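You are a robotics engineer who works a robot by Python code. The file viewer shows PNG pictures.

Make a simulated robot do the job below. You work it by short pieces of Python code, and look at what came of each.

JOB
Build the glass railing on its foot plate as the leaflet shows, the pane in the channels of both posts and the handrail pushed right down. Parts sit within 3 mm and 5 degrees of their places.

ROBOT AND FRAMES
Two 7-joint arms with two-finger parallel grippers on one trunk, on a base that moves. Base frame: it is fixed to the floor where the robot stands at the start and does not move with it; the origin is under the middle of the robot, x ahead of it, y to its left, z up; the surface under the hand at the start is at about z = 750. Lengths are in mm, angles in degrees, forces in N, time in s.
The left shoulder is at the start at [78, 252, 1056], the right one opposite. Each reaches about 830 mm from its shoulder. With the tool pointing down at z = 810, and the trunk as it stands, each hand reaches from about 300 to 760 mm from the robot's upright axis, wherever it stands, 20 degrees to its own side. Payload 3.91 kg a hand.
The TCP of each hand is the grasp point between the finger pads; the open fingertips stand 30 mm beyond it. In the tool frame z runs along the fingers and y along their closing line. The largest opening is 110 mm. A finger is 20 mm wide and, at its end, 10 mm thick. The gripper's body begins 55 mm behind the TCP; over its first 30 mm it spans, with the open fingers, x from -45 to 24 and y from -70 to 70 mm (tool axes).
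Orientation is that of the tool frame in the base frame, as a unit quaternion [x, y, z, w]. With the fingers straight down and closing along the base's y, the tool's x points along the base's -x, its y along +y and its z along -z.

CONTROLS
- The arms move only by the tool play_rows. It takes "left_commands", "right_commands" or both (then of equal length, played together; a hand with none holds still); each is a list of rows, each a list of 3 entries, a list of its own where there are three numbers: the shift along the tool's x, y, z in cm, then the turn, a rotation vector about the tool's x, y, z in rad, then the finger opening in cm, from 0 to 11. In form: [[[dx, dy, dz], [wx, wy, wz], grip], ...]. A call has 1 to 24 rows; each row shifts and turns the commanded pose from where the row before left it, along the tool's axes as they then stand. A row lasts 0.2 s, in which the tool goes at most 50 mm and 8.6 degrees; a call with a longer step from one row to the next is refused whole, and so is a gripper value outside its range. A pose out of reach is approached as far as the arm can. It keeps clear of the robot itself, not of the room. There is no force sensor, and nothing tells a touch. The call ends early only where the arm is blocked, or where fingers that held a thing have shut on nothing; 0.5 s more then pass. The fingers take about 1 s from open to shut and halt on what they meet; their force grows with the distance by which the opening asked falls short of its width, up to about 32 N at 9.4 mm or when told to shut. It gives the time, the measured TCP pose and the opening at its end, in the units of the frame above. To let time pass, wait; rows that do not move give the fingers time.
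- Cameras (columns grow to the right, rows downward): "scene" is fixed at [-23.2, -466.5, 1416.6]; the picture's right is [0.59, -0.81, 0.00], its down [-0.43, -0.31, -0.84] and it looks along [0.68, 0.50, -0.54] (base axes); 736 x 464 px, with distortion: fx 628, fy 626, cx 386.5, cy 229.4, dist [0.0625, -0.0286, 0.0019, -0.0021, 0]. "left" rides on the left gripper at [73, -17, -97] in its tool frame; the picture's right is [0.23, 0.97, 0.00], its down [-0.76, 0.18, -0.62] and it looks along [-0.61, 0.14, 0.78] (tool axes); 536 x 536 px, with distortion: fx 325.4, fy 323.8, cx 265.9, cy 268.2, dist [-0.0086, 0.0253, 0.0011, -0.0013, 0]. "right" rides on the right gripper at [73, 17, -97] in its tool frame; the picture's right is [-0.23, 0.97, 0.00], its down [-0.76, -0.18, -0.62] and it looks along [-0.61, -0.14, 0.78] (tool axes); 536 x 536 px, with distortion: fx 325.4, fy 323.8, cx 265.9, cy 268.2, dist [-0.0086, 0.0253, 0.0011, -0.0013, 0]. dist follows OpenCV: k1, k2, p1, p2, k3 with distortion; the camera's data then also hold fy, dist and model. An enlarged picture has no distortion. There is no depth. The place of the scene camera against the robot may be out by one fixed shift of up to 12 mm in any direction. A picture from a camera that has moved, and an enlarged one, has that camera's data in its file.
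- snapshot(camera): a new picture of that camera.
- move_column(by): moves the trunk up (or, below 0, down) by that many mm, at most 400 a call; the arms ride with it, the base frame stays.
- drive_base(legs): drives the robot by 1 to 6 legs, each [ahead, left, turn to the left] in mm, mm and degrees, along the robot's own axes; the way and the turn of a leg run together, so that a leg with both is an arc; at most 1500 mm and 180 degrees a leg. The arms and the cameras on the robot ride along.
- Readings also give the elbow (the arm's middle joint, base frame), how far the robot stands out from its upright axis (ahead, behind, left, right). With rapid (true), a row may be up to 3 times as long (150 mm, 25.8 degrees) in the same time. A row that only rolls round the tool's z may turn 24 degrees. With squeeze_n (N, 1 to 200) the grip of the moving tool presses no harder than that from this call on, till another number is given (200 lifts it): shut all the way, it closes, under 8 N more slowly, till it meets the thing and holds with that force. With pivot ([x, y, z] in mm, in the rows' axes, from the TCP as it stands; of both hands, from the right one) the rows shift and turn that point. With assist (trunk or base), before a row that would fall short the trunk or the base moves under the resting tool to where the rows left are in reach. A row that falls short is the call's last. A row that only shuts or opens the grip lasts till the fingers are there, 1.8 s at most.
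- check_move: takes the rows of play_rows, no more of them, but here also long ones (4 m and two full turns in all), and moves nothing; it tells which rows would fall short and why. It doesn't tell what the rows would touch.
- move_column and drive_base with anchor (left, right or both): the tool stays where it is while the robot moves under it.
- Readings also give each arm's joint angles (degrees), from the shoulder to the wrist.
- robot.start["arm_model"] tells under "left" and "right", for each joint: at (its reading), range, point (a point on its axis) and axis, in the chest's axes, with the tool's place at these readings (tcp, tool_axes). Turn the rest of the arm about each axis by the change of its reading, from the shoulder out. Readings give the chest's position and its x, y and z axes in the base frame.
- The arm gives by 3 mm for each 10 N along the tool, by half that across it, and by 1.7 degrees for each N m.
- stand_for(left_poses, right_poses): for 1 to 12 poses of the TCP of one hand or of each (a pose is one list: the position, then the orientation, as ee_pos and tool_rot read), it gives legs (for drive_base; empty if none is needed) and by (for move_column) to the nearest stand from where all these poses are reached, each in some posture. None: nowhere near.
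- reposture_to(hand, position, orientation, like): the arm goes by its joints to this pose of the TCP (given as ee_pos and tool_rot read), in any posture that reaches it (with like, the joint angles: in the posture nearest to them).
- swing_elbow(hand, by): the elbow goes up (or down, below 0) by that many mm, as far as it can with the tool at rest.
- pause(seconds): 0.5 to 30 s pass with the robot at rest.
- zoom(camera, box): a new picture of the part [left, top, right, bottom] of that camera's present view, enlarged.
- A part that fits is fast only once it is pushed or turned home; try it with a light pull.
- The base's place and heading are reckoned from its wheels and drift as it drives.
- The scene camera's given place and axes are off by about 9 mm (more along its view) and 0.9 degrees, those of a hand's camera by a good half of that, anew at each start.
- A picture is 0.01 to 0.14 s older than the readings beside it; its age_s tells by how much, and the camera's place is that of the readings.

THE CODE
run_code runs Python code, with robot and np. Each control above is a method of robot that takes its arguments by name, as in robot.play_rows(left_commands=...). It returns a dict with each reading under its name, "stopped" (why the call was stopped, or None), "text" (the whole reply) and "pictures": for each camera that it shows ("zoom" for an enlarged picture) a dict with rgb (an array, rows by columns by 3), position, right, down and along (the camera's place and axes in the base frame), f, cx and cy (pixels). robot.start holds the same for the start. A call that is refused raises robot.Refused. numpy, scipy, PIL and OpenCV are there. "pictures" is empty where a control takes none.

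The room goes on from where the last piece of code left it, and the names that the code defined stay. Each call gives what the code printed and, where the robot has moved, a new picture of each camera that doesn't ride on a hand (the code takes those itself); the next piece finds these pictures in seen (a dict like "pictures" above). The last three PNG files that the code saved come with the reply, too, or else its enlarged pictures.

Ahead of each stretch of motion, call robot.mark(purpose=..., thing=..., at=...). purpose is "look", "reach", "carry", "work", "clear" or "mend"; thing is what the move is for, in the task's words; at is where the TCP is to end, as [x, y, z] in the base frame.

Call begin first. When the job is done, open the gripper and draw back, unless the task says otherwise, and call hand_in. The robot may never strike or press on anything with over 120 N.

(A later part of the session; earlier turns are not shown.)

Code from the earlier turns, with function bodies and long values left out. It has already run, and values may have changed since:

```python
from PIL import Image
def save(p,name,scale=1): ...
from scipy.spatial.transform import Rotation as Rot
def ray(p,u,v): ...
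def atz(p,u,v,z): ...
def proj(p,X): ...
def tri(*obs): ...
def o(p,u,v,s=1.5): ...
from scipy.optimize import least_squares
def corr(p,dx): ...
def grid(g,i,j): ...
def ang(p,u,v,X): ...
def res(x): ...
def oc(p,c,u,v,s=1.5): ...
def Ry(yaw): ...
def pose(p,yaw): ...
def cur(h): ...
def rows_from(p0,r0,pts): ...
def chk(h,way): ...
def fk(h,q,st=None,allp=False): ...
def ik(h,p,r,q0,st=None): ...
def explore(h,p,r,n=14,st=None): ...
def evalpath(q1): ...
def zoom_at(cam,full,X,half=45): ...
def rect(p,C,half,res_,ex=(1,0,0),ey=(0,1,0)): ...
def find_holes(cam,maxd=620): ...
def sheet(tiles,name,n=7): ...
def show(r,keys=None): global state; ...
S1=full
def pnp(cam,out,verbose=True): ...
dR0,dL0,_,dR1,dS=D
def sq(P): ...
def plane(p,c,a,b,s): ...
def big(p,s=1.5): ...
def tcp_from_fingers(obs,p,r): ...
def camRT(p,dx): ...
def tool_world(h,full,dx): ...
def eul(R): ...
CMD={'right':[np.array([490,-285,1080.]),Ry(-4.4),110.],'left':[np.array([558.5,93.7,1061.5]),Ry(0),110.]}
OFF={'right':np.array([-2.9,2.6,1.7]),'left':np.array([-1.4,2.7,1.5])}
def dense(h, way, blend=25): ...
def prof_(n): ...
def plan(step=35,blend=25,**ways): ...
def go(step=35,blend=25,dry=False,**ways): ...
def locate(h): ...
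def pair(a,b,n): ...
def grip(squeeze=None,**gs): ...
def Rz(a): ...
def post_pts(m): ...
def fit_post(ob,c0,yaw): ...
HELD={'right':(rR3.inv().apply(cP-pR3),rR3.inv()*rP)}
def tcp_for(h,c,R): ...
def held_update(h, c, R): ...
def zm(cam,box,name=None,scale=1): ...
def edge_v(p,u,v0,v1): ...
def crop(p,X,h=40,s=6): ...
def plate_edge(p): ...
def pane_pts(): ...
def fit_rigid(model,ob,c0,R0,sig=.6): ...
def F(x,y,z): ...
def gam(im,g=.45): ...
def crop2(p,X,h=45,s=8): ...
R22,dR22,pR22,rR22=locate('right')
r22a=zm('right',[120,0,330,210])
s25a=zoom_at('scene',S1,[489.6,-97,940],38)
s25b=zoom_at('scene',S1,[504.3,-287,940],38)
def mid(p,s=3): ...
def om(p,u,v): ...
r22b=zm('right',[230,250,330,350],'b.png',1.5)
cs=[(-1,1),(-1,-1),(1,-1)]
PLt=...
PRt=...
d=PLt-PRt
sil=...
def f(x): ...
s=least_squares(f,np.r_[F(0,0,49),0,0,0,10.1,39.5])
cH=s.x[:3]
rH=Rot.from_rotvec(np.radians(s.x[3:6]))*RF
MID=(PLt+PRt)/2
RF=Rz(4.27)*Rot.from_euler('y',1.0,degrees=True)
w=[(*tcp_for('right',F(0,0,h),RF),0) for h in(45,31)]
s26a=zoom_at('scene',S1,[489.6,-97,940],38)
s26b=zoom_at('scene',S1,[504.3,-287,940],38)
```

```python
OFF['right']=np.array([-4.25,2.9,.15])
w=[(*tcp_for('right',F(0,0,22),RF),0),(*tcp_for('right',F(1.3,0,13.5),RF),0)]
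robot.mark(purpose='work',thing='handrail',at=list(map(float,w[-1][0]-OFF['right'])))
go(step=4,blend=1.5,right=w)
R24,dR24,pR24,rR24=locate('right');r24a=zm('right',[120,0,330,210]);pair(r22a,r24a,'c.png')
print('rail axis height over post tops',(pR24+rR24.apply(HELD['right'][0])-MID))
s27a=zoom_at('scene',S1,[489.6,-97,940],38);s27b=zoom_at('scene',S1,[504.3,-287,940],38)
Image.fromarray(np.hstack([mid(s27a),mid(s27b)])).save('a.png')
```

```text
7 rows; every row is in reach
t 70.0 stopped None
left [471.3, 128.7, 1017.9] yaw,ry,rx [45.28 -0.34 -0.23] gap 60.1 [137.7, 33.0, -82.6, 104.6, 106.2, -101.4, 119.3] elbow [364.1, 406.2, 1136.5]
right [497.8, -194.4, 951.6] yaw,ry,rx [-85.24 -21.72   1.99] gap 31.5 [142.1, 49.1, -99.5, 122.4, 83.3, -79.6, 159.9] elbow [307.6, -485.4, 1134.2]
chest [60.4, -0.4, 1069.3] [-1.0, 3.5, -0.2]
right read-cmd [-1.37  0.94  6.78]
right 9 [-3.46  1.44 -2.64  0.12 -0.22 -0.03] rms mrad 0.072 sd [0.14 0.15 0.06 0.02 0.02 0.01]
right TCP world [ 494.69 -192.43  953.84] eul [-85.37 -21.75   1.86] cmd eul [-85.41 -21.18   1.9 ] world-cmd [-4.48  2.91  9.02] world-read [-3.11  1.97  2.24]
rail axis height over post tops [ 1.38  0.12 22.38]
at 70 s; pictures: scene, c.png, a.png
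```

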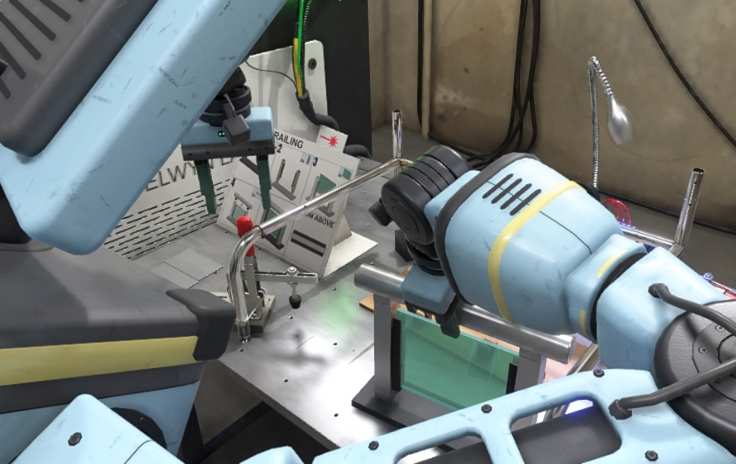

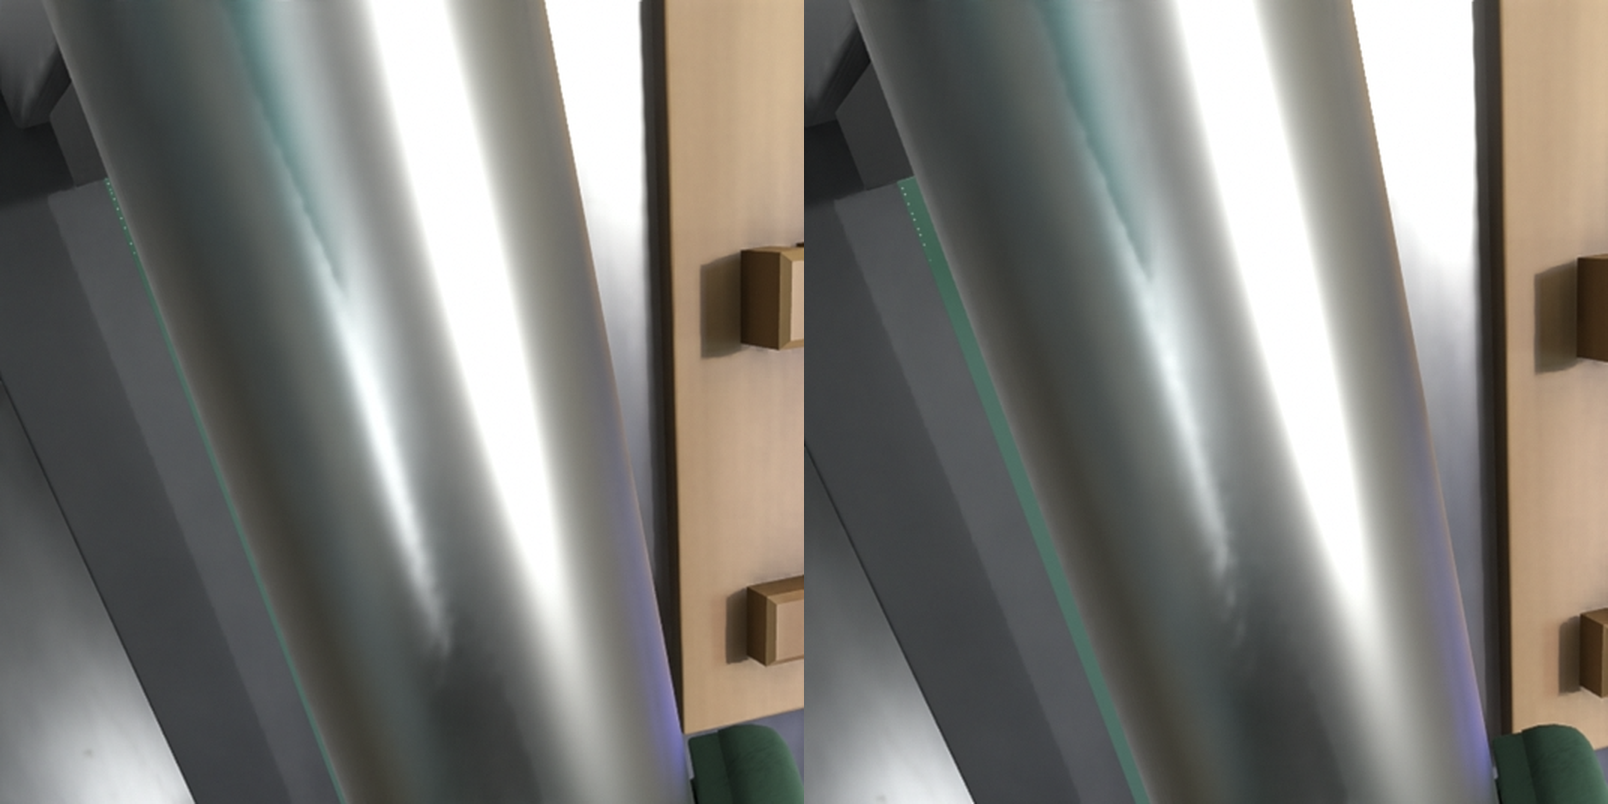

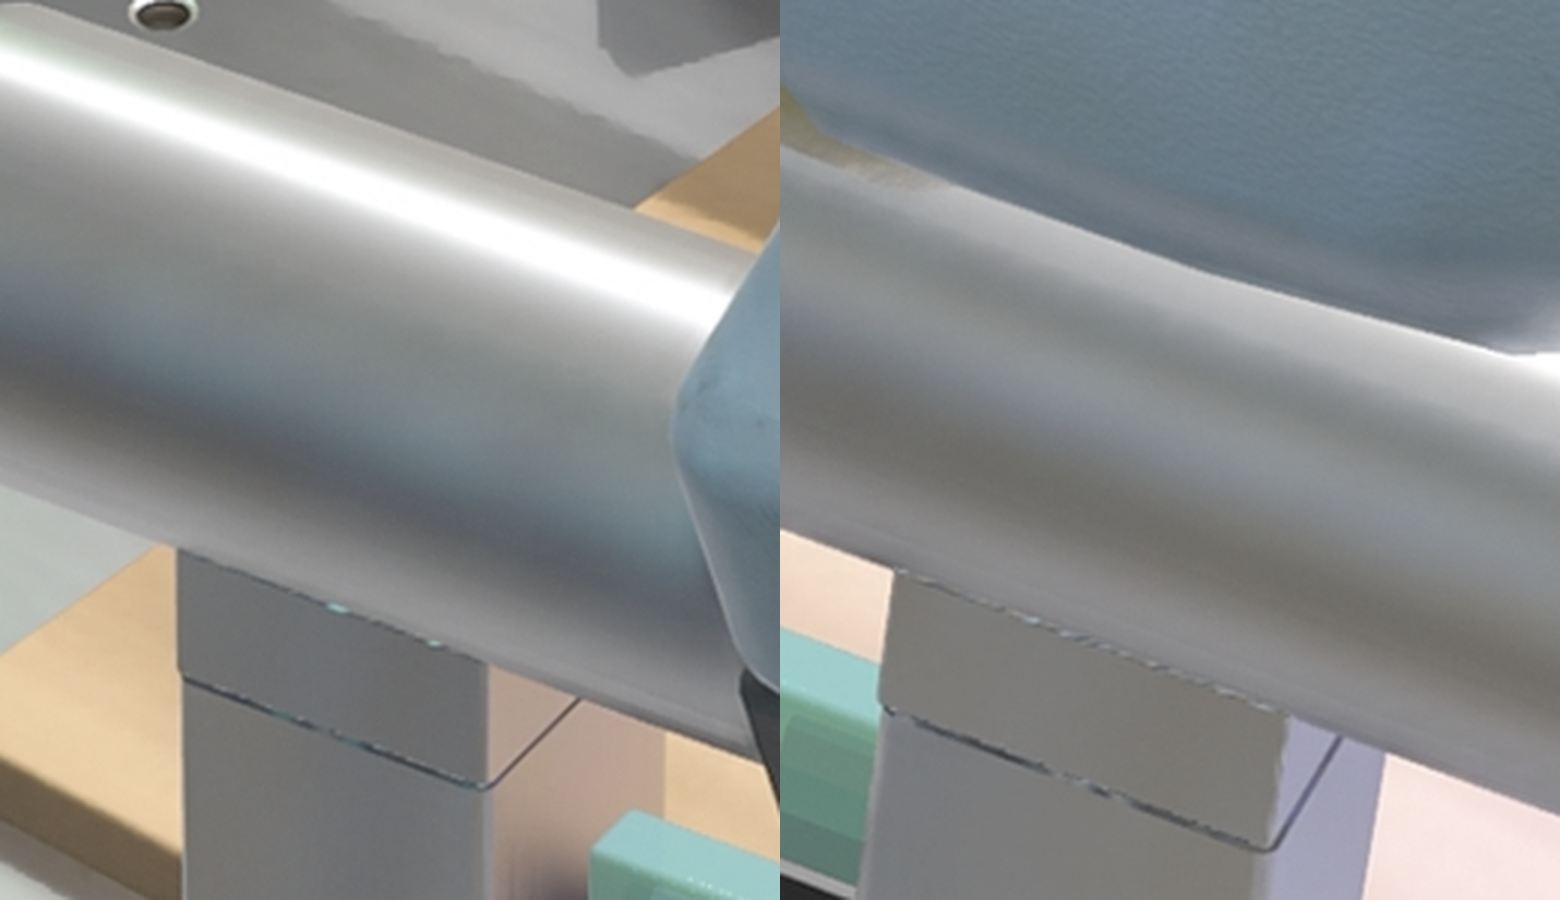

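```python
s27c=zoom_at('scene',S1,[487,-97,785],38)
w=[(*tcp_for('right',F(0,0,25),RF),0)]
robot.mark(purpose='work',thing='handrail',at=list(map(float,w[-1][0]-OFF['right'])))
go(step=4,blend=1.5,right=w)
R25,dR25,pR25,rR25=locate('right')
print('rail axis height over post tops',(pR25+rR25.apply(HELD['right'][0])-MID))
s28a=zoom_at('scene',S1,[489.6,-97,940],38);s28b=zoom_at('scene',S1,[504.3,-287,940],38);s28c=zoom_at('scene',S1,[487,-97,785],38)
Image.fromarray(np.hstack([mid(s28a),mid(s28b)])).save('a.png');Image.fromarray(np.hstack([mid(s27c),mid(s28c)])).save('b.png')
```

```text
5 rows; every row is in reach
t 71.3 stopped None
left [472.8, 128.2, 1017.6] yaw,ry,rx [45.28 -0.34 -0.23] gap 60.1 [137.8, 33.0, -82.6, 104.5, 106.3, -101.5, 119.3] elbow [364.1, 406.2, 1136.5]
right [496.8, -195.6, 956.1] yaw,ry,rx [-85.26 -21.37   1.97] gap 31.5 [142.5, 49.2, -98.9, 122.4, 84.3, -80.3, 159.6] elbow [304.5, -485.7, 1133.8]
chest [61.1, -0.7, 1066.9] [-1.0, 3.5, -0.2]
right read-cmd [-1.27 -0.18 -0.24]
right 9 [-4.12  0.58 -1.85  0.09 -0.15 -0.01] rms mrad 0.086 sd [0.15 0.16 0.07 0.02 0.02 0.01]
right TCP world [ 493.61 -192.8   957.61] eul [-85.34 -21.36   1.87] cmd eul [-85.41 -21.18   1.9 ] world-cmd [-4.46  2.62  1.27] world-read [-3.19  2.8   1.51]
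rail axis height over post tops [ 0.25 -0.25 26.13]
at 72 s; pictures: scene, a.png, b.png
```

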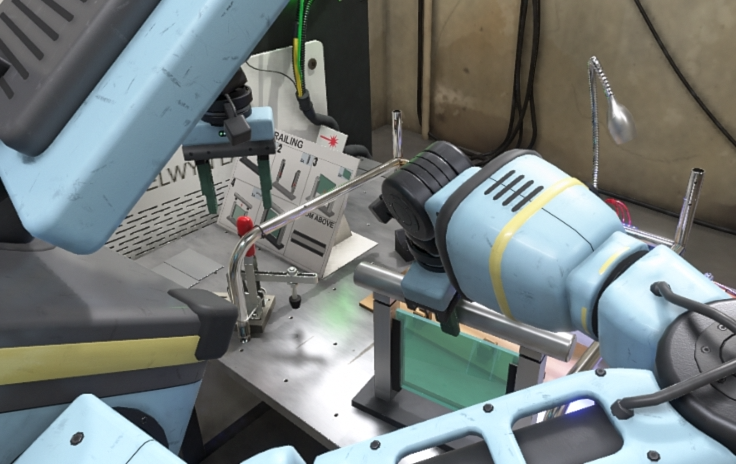

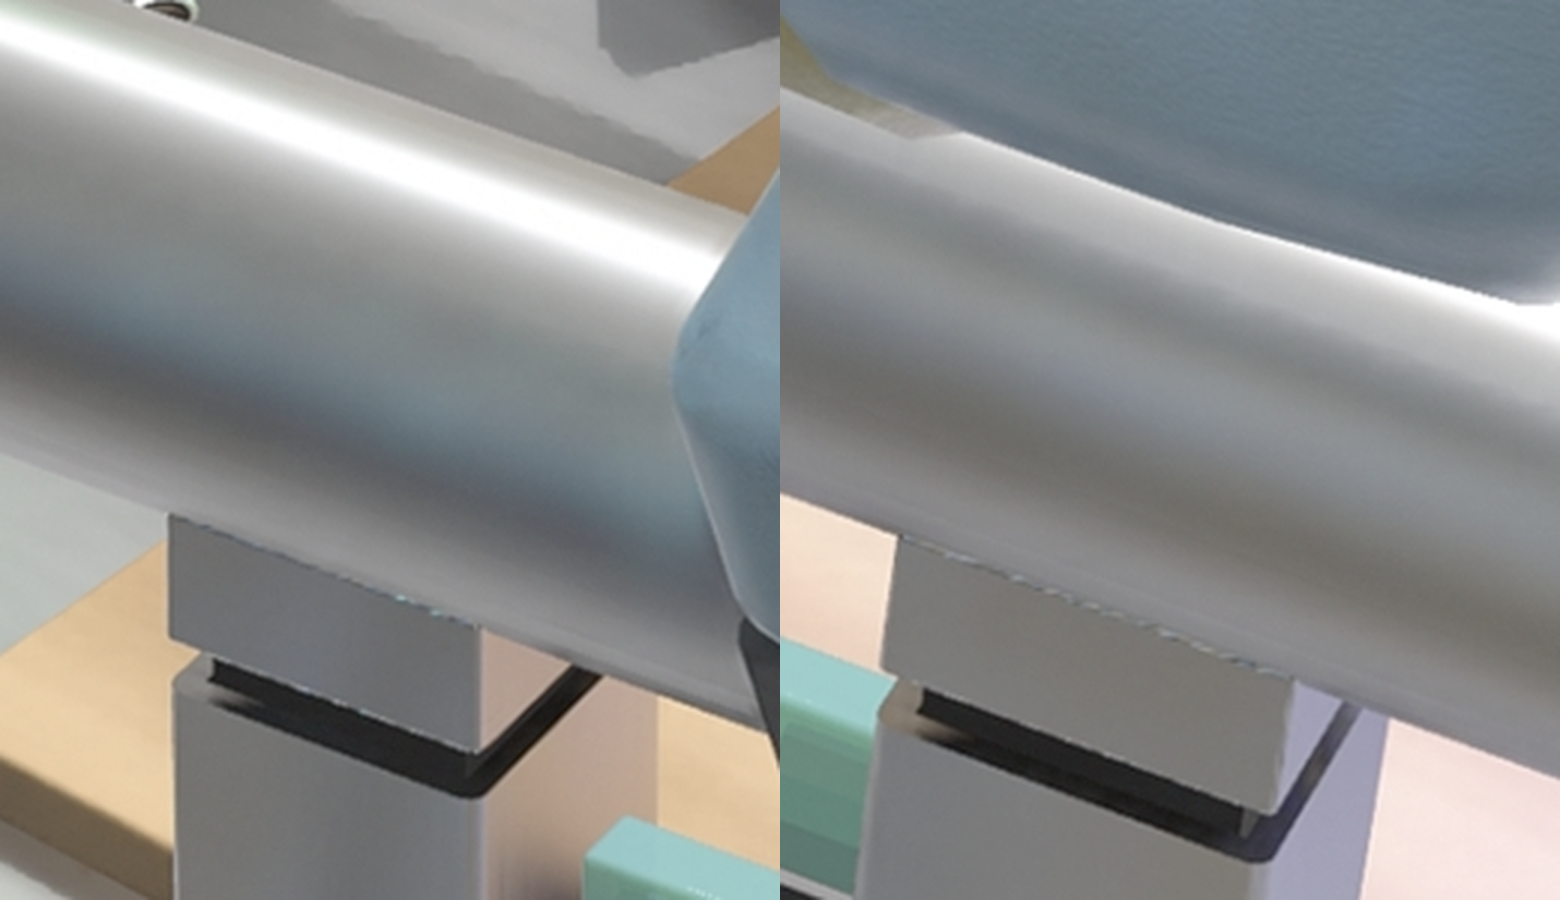

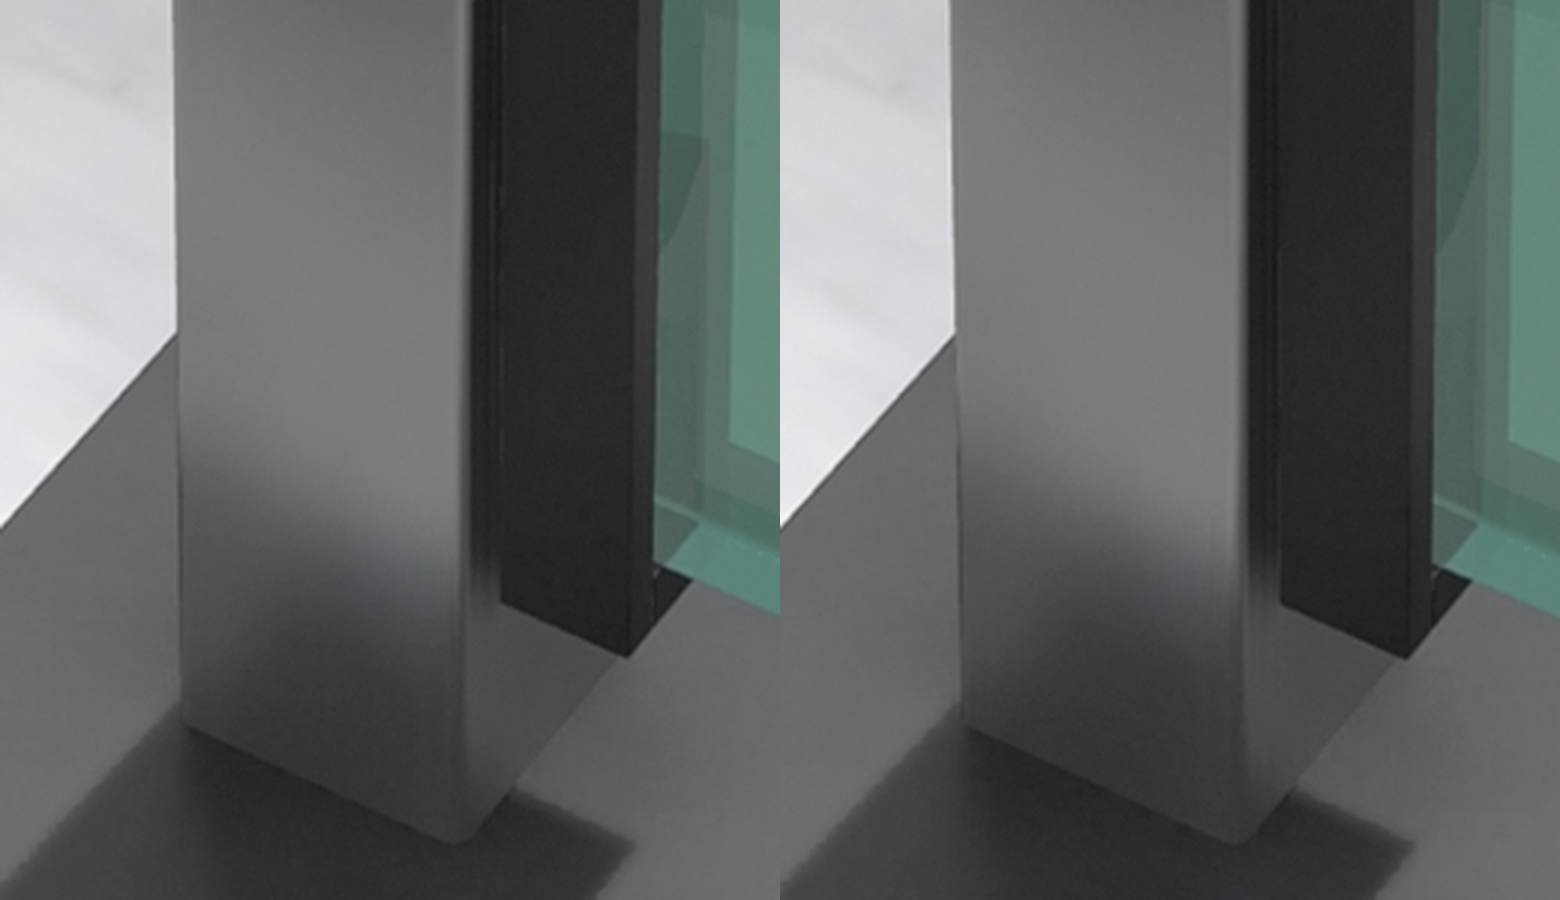

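```python
def railmove(hs,step,purpose='work'):
    w=[(*tcp_for('right',F(x,0,h),RF),0) for x,h in hs]
    robot.mark(purpose=purpose,thing='handrail',at=list(map(float,w[-1][0]-OFF['right'])))
    go(step=step,blend=1.5,right=w)
railmove([(0,43)],10)
railmove([(0,22),(.7,8.5)],5)
R26,dR26,pR26,rR26=locate('right');r26a=zm('right',[120,0,330,210]);pair(r22a,r26a,'c.png')
print('rail axis height over post tops',(pR26+rR26.apply(HELD['right'][0])-MID))
s29a=zoom_at('scene',S1,[489.6,-97,940],38);s29b=zoom_at('scene',S1,[504.3,-287,940],38)
Image.fromarray(np.hstack([mid(s29a),mid(s29b)])).save('a.png')
```

```text
2 rows; every row is in reach
t 72.4 stopped None
left [472.8, 128.1, 1017.2] yaw,ry,rx [45.28 -0.34 -0.23] gap 60.1 [137.7, 33.0, -82.6, 104.5, 106.3, -101.5, 119.3] elbow [364.1, 406.2, 1136.5]
right [498.2, -194.4, 974.2] yaw,ry,rx [-85.43 -21.21   1.93] gap 31.5 [145.2, 48.7, -98.9, 121.2, 87.2, -81.1, 158.6] elbow [303.2, -481.8, 1144.3]
chest [61.1, -0.7, 1066.7] [-1.0, 3.5, -0.2]
right read-cmd [-0.18  1.   -0.14]
9 rows; every row is in reach
t 74.4 stopped None
left [471.9, 128.5, 1018.1] yaw,ry,rx [45.18 -0.34 -0.23] gap 60.1 [137.7, 33.0, -82.6, 104.6, 106.3, -101.4, 119.3] elbow [364.1, 406.2, 1136.5]
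right [496.6, -195.1, 951.6] yaw,ry,rx [-85.3  -22.53   2.01] gap 31.5 [142.4, 49.3, -99.8, 123.0, 82.6, -79.2, 160.4] elbow [302.5, -486.0, 1133.2]
chest [59.5, 0.4, 1067.0] [-1.0, 3.5, -0.2]
right read-cmd [-1.88  0.29 11.77]
right 9 [-4.2   1.39 -2.9   0.07 -0.18 -0.06] rms mrad 0.089 sd [0.14 0.15 0.07 0.02 0.02 0.01]
right TCP world [ 493.8  -192.29  953.6 ] eul [-85.36 -22.5    1.89] cmd eul [-85.41 -21.18   1.9 ] world-cmd [-4.68  3.1  13.77] world-read [-2.8   2.81  2.  ]
rail axis height over post tops [ 0.59  0.26 22.19]
at 76 s; pictures: scene, c.png, a.png
```

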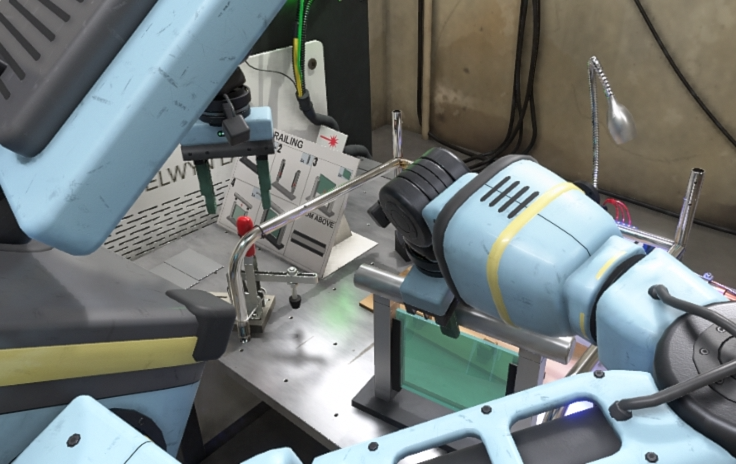

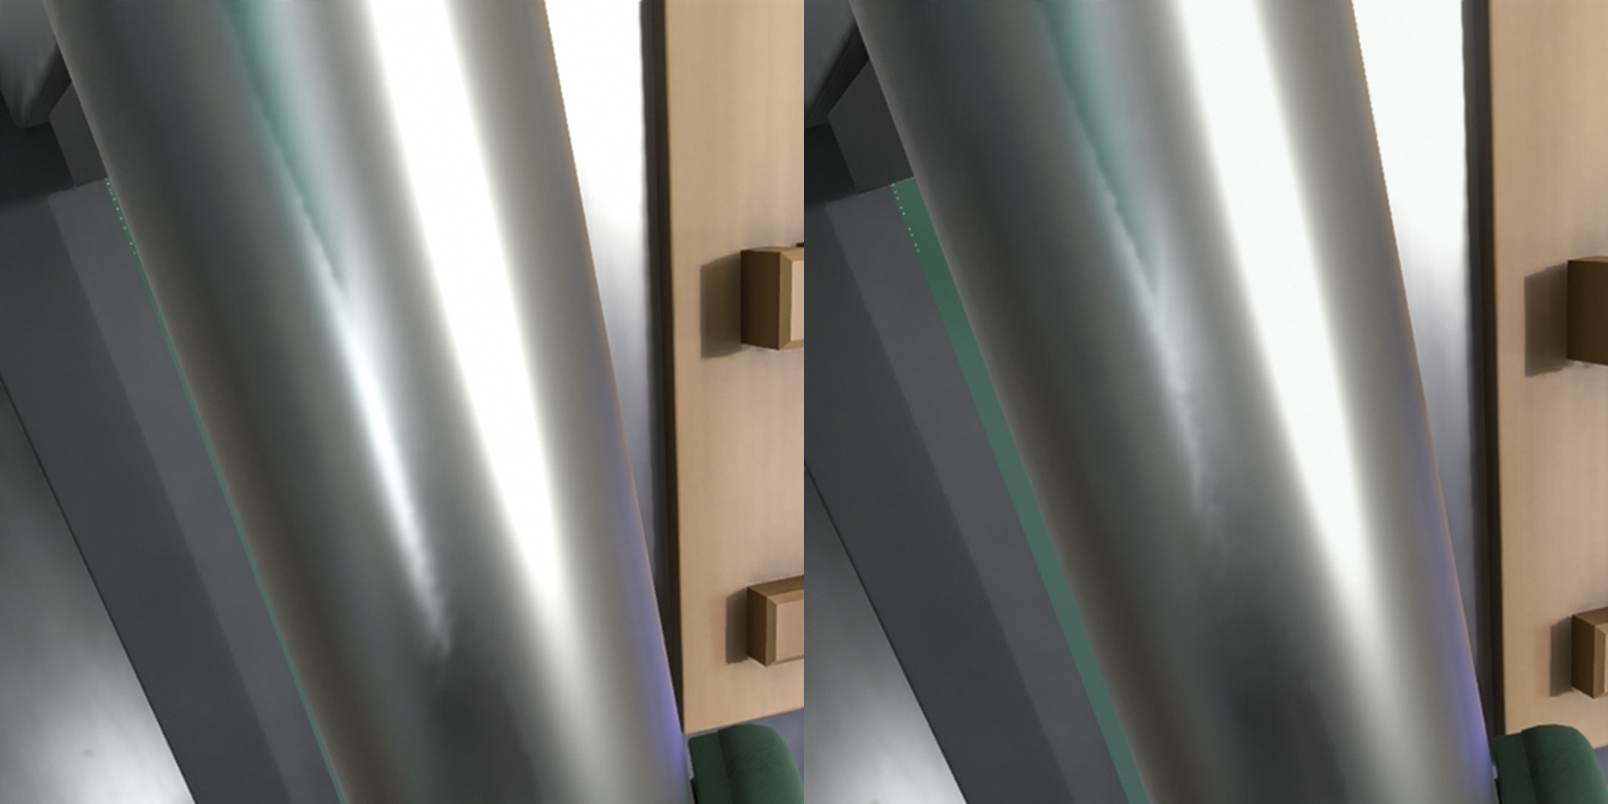

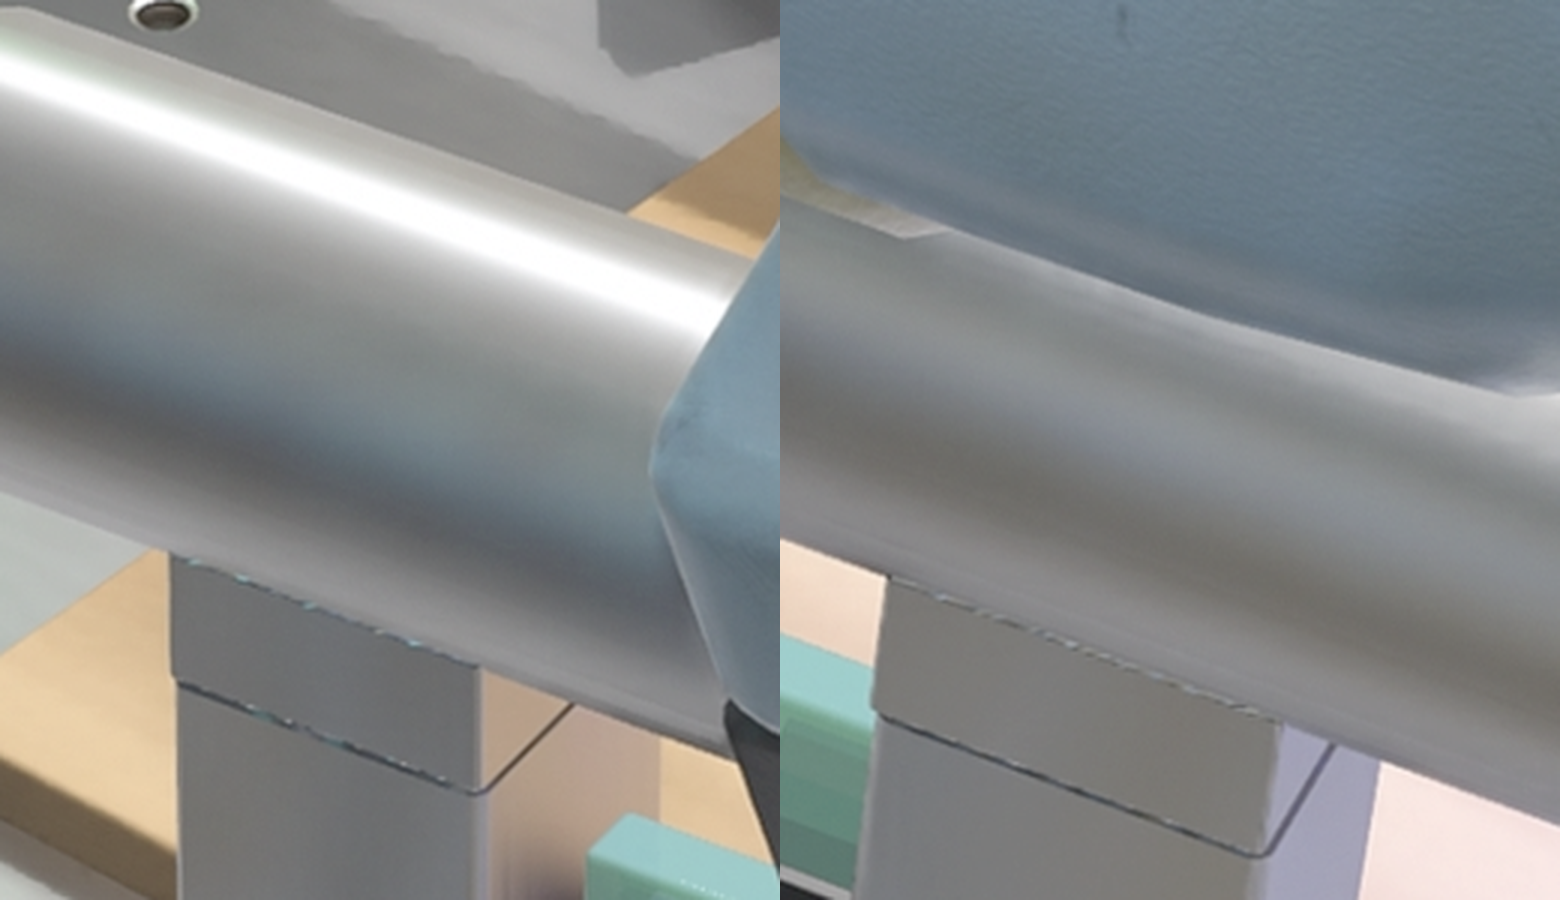

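```python
railmove([(0,23.5)],5)
R27,dR27,pR27,rR27=locate('right')
print('rail axis height over post tops',(pR27+rR27.apply(HELD['right'][0])-MID))
s30a=zoom_at('scene',S1,[489.6,-97,940],38);s30b=zoom_at('scene',S1,[504.3,-287,940],38)
Image.fromarray(np.hstack([mid(s30a),mid(s30b)])).save('a.png')
```

```text
5 rows; every row is in reach
t 76.8 stopped None
left [472.1, 127.9, 1018.4] yaw,ry,rx [45.28 -0.41 -0.08] gap 60.1 [137.8, 33.0, -82.5, 104.5, 106.3, -101.5, 119.3] elbow [364.1, 406.2, 1136.5]
right [497.4, -195.4, 954.9] yaw,ry,rx [-85.16 -21.3    2.07] gap 31.5 [142.6, 49.2, -99.2, 122.3, 84.4, -80.1, 159.5] elbow [304.5, -485.4, 1136.0]
chest [60.3, -0.7, 1065.7] [-1.0, 3.5, -0.2]
right read-cmd [-0.64  0.03  0.06]
right 9 [-3.41 -0.31 -2.08  0.14 -0.18 -0.09] rms mrad 0.087 sd [0.14 0.15 0.07 0.02 0.02 0.01]
right TCP world [ 494.13 -193.14  956.74] eul [-85.36 -21.32   1.88] cmd eul [-85.41 -21.18   1.9 ] world-cmd [-3.91  2.29  1.9 ] world-read [-3.27  2.26  1.84]
rail axis height over post tops [ 0.77 -0.58 25.25]
at 77 s; pictures: scene, a.png
```

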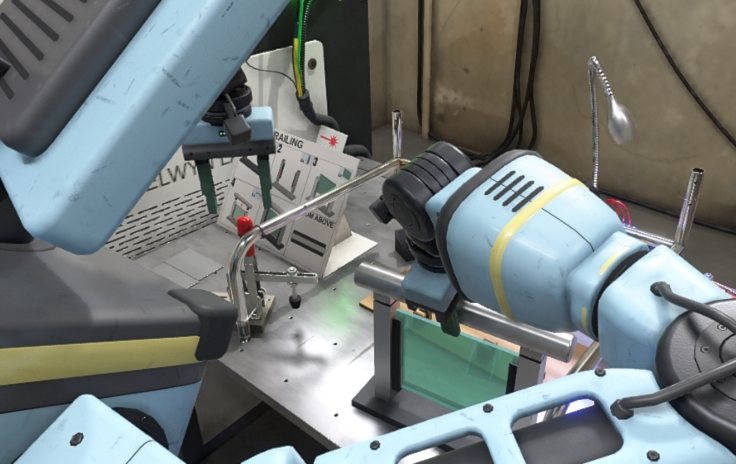

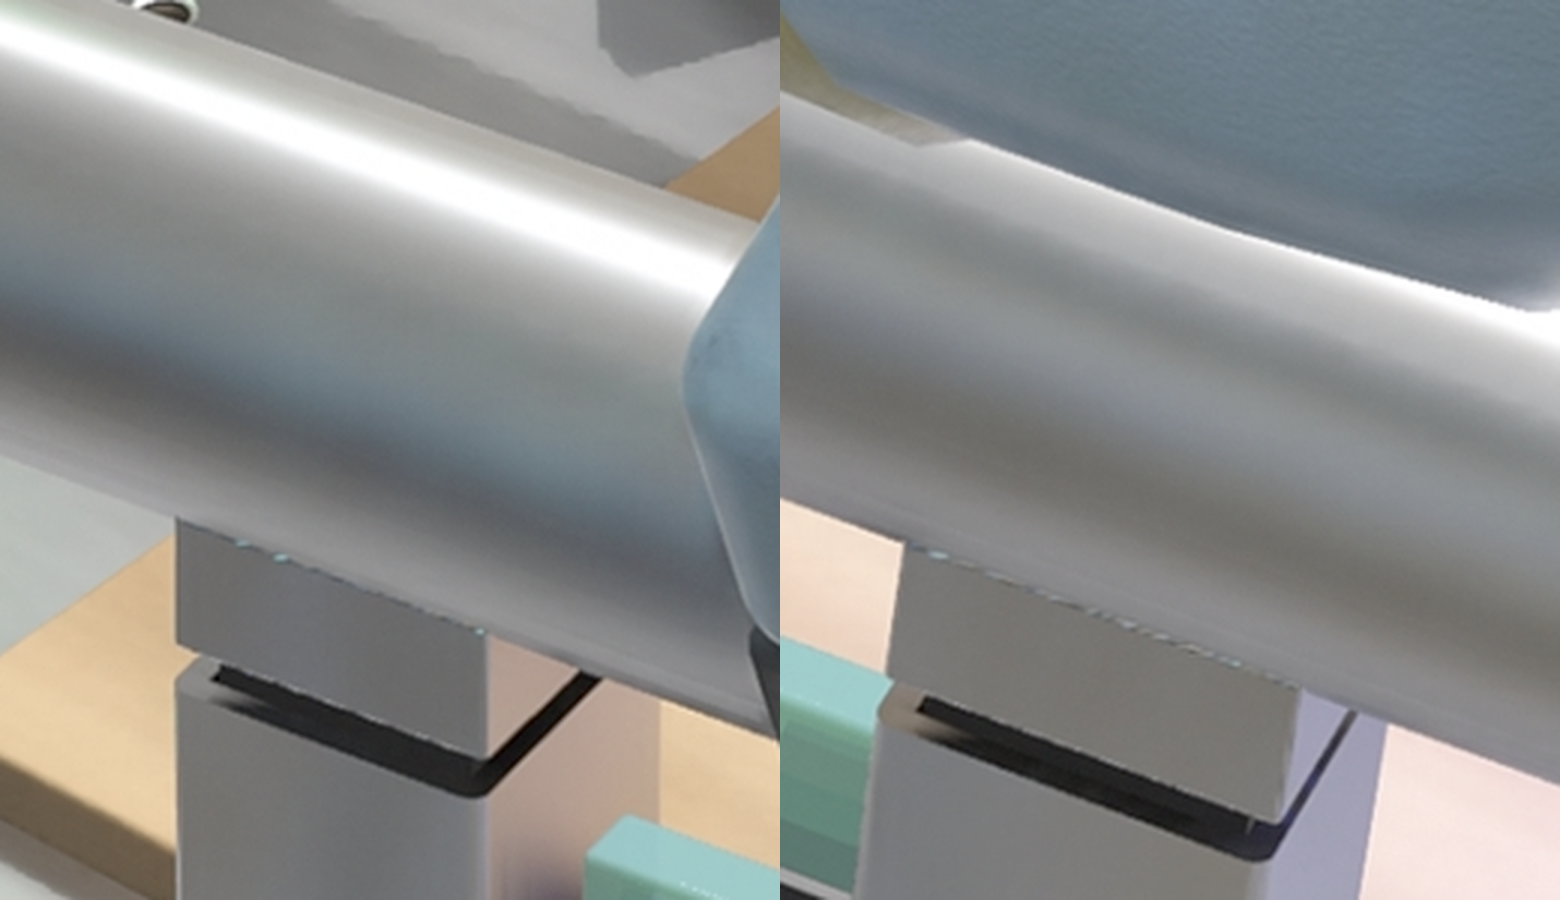

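```python
railmove([(0,16),(0,20)],3)
p,Rt=tcp_for('right',F(0,0,20),RF);u2=Rt.apply([0,0,1])
end=p-125*u2+[-20,0,0]
robot.mark(purpose='clear',thing='handrail',at=list(map(float,end-OFF['right'])))
grip(right=52)
go(step=30,blend=15,right=[(p-65*u2,Rt,60),(end,Rt,90)])
R28,dR28,pR28,rR28=locate('right');save(R28,'c.png',2)
s31a=zoom_at('scene',S1,[489.6,-97,940],38);s31b=zoom_at('scene',S1,[504.3,-287,940],38)
Image.fromarray(np.hstack([mid(s31a),mid(s31b)])).save('a.png')
s31=zm('scene',[320,240,620,450],'b.png',2)
```

```text
6 rows; every row is in reach
t 78.3 stopped None
left [472.0, 128.0, 1018.1] yaw,ry,rx [45.28 -0.3  -0.12] gap 60.1 [137.8, 33.0, -82.6, 104.5, 106.3, -101.5, 119.3] elbow [364.1, 406.2, 1136.5]
right [496.3, -195.7, 951.8] yaw,ry,rx [-85.16 -21.54   1.99] gap 31.5 [142.2, 49.3, -99.2, 122.6, 83.7, -79.9, 159.8] elbow [307.7, -487.3, 1131.3]
chest [60.2, -0.7, 1065.7] [-1.0, 3.5, -0.2]
right read-cmd [-1.68 -0.27  0.46]
t 78.9 stopped None
left [471.9, 127.9, 1018.2] yaw,ry,rx [45.28 -0.41 -0.08] gap 60.1 [137.8, 33.0, -82.6, 104.5, 106.3, -101.5, 119.3] elbow [364.1, 406.2, 1136.5]
right [497.5, -195.2, 949.0] yaw,ry,rx [-85.3  -21.06   1.78] gap 52.1 [142.0, 49.1, -99.4, 122.3, 83.8, -80.1, 159.7] elbow [305.0, -482.4, 1131.1]
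chest [60.1, -0.7, 1065.8] [-1.0, 3.5, -0.2]
7 rows; every row is in reach
t 80.8 stopped None
left [471.8, 128.0, 1018.3] yaw,ry,rx [45.28 -0.3  -0.12] gap 60.1 [137.8, 33.0, -82.6, 104.5, 106.3, -101.5, 119.3] elbow [364.1, 406.2, 1136.5]
right [432.2, -199.3, 1067.9] yaw,ry,rx [-85.14 -21.14   1.73] gap 90.7 [153.4, 51.2, -86.9, 125.8, 101.6, -93.6, 161.1] elbow [276.2, -494.7, 1177.2]
chest [59.9, -0.7, 1065.7] [-1.0, 3.5, -0.2]
right read-cmd [-0.61 -0.01  0.07]
right 6 [-3.2  -1.11 -1.8   0.03 -0.17 -0.19] rms mrad 0.085 sd [0.5  0.62 0.1  0.07 0.06 0.02]
right TCP world [ 428.09 -196.33 1069.43] eul [-85.24 -21.14   1.41] cmd eul [-85.41 -21.18   1.9 ] world-cmd [-4.72  2.96  1.6 ] world-read [-4.11  2.97  1.53]
at 81 s; pictures: scene, c.png, a.png, b.png
```

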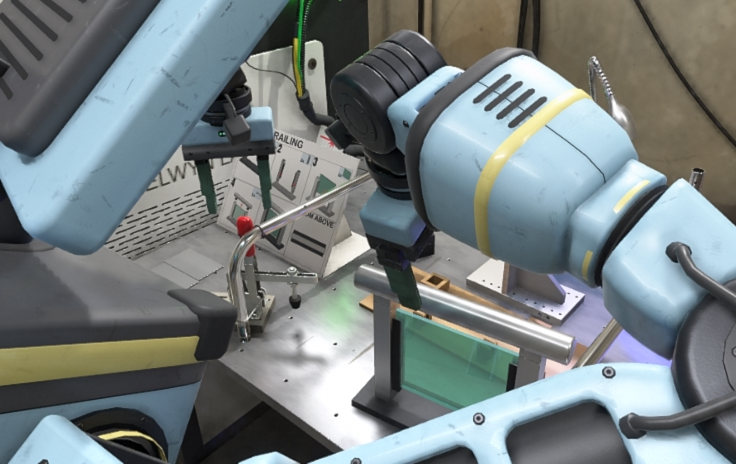

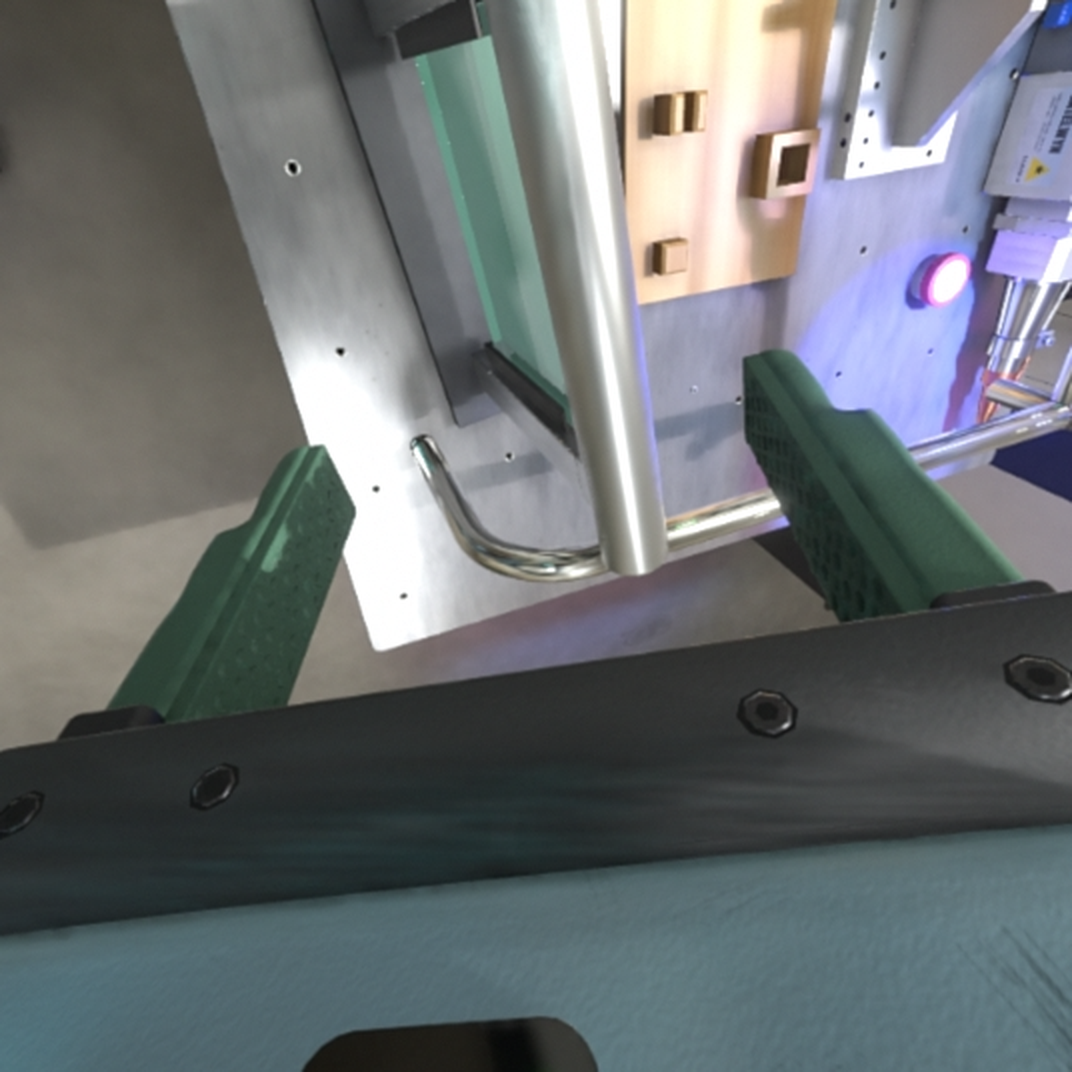

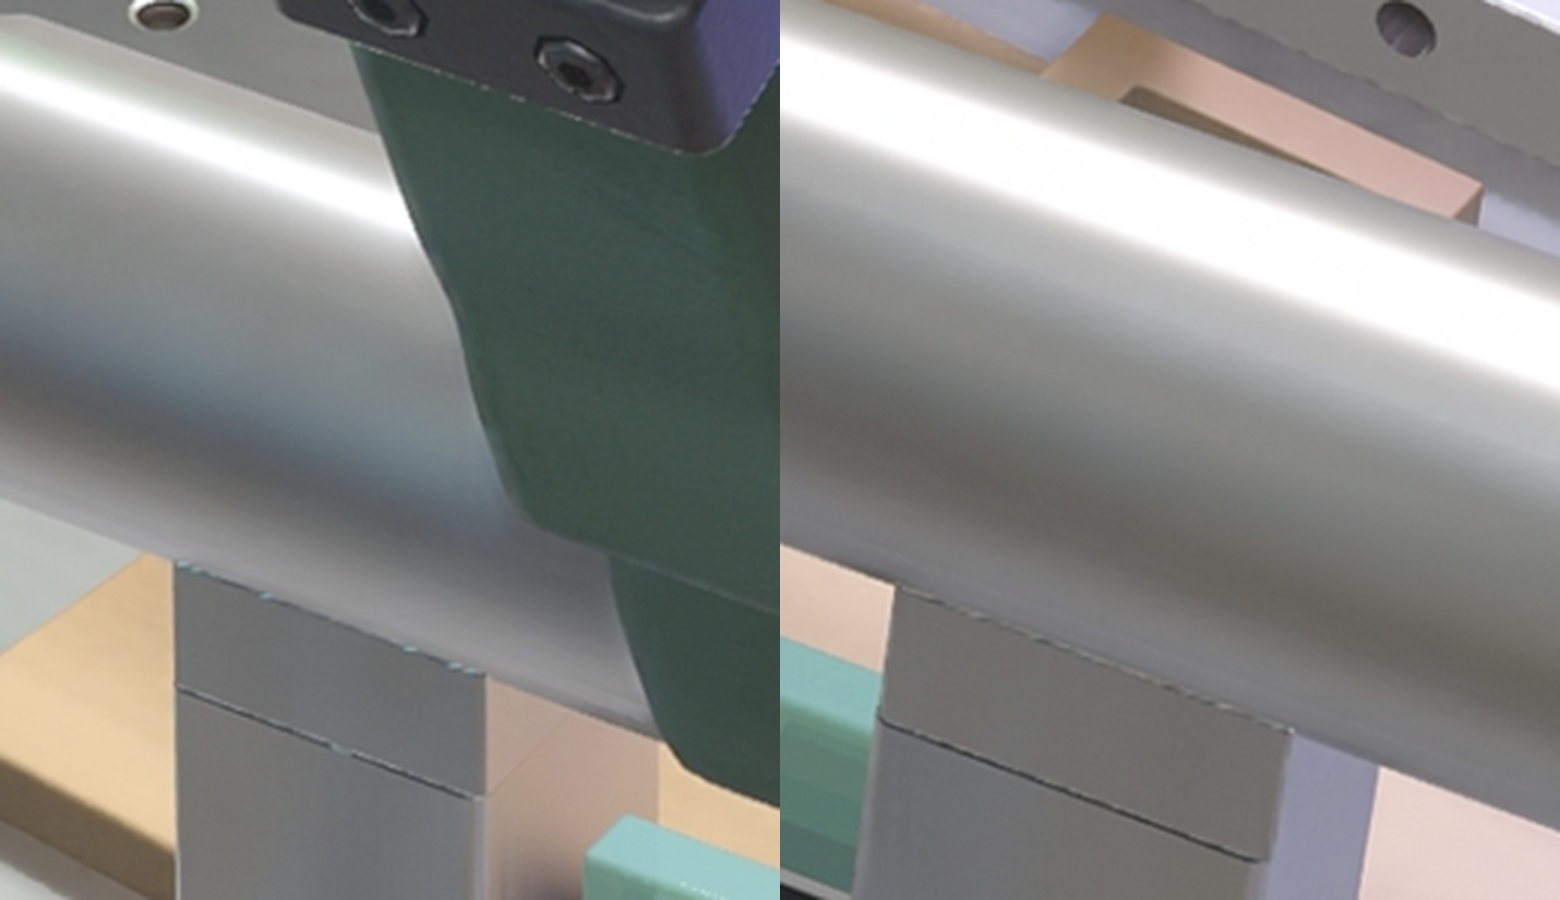

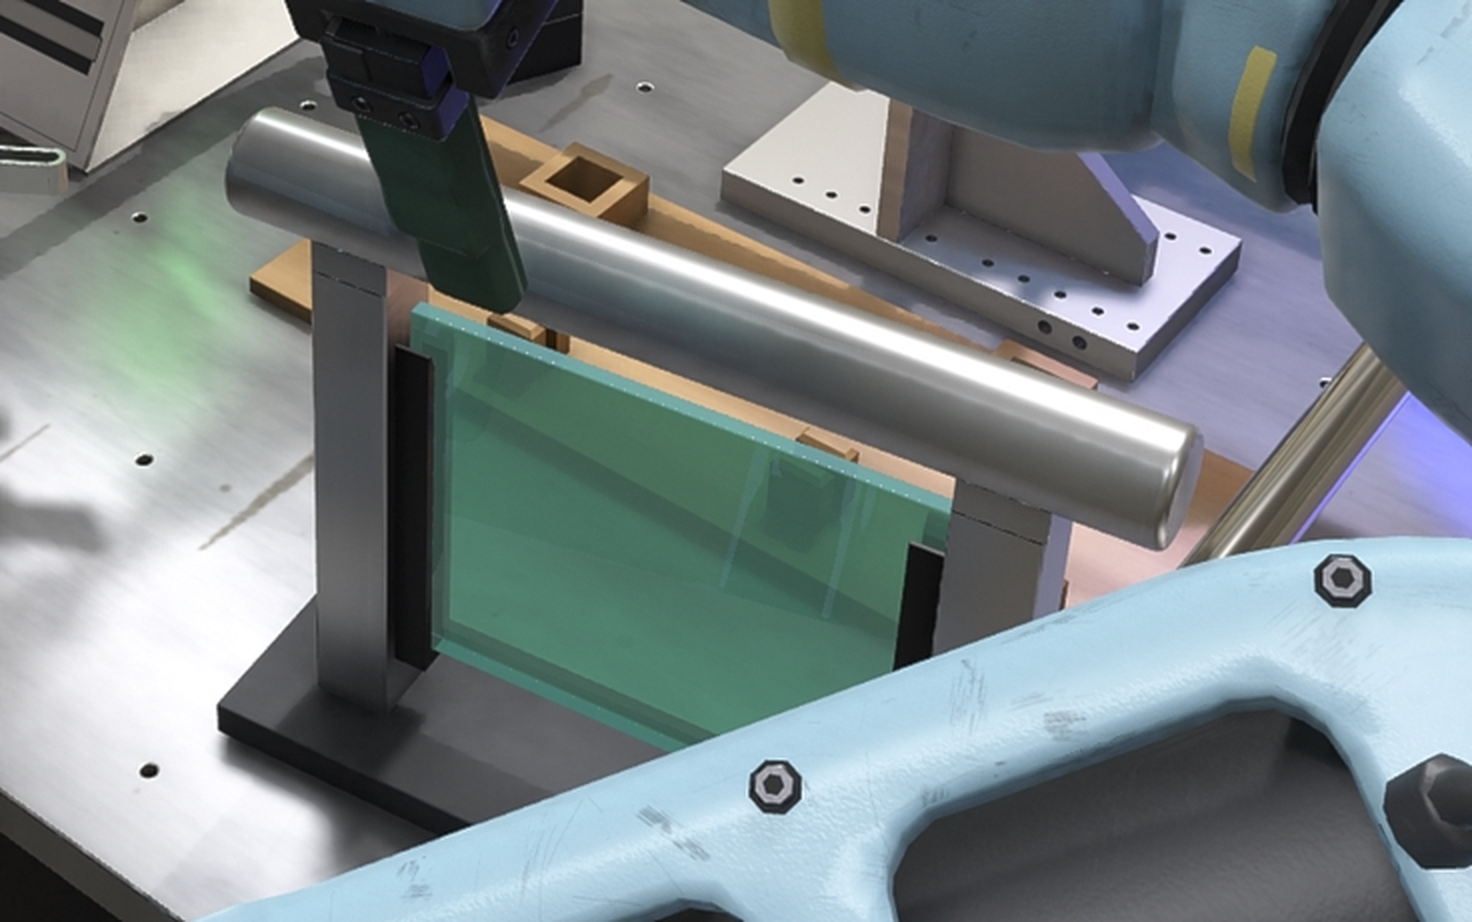

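```python
ra_=zm('right',[215,150,305,240]);rb_=zm('right',[170,0,260,90])
Image.fromarray(gam(np.hstack([big(rb_),big(ra_)]),.7)).save('a.png')
print('plate near-left corner now',atz(*oc(s31,dS,218,707,2),763.7),'was [449.65,-93.87]')
print('pane top corner',RF.inv().apply(atz(*oc(s31,dS,411,313,2),913.7)-MID))
```

```text
plate near-left corner now [449.28 -66.14 763.7 ] was [449.65,-93.87]
pane top corner [ -2.96  79.87 -10.02]
at 81 s; pictures: a.png
```

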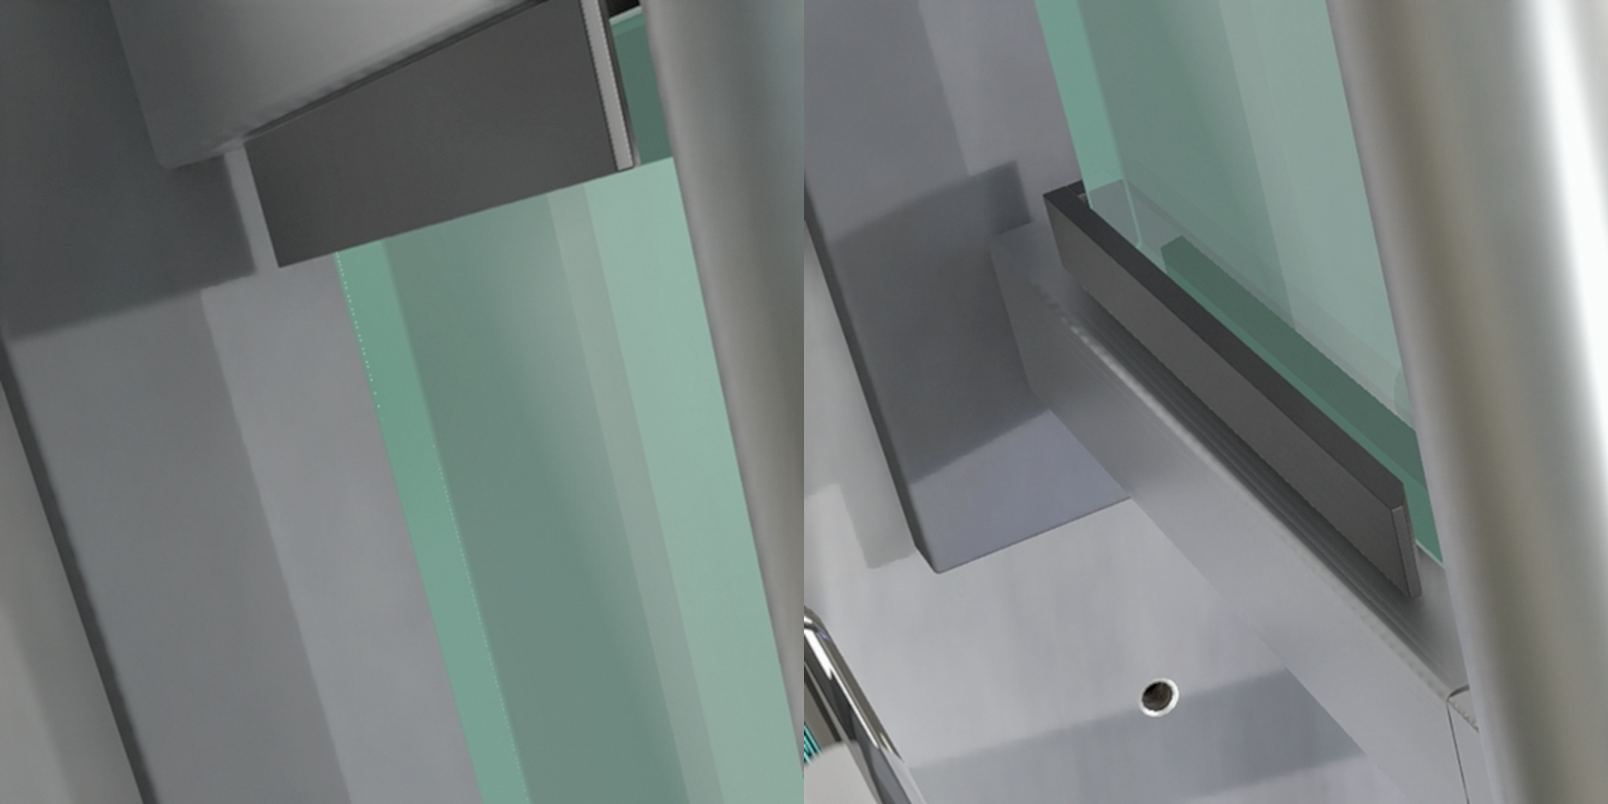

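Request:
hand_in()

```text
Handed in.
```

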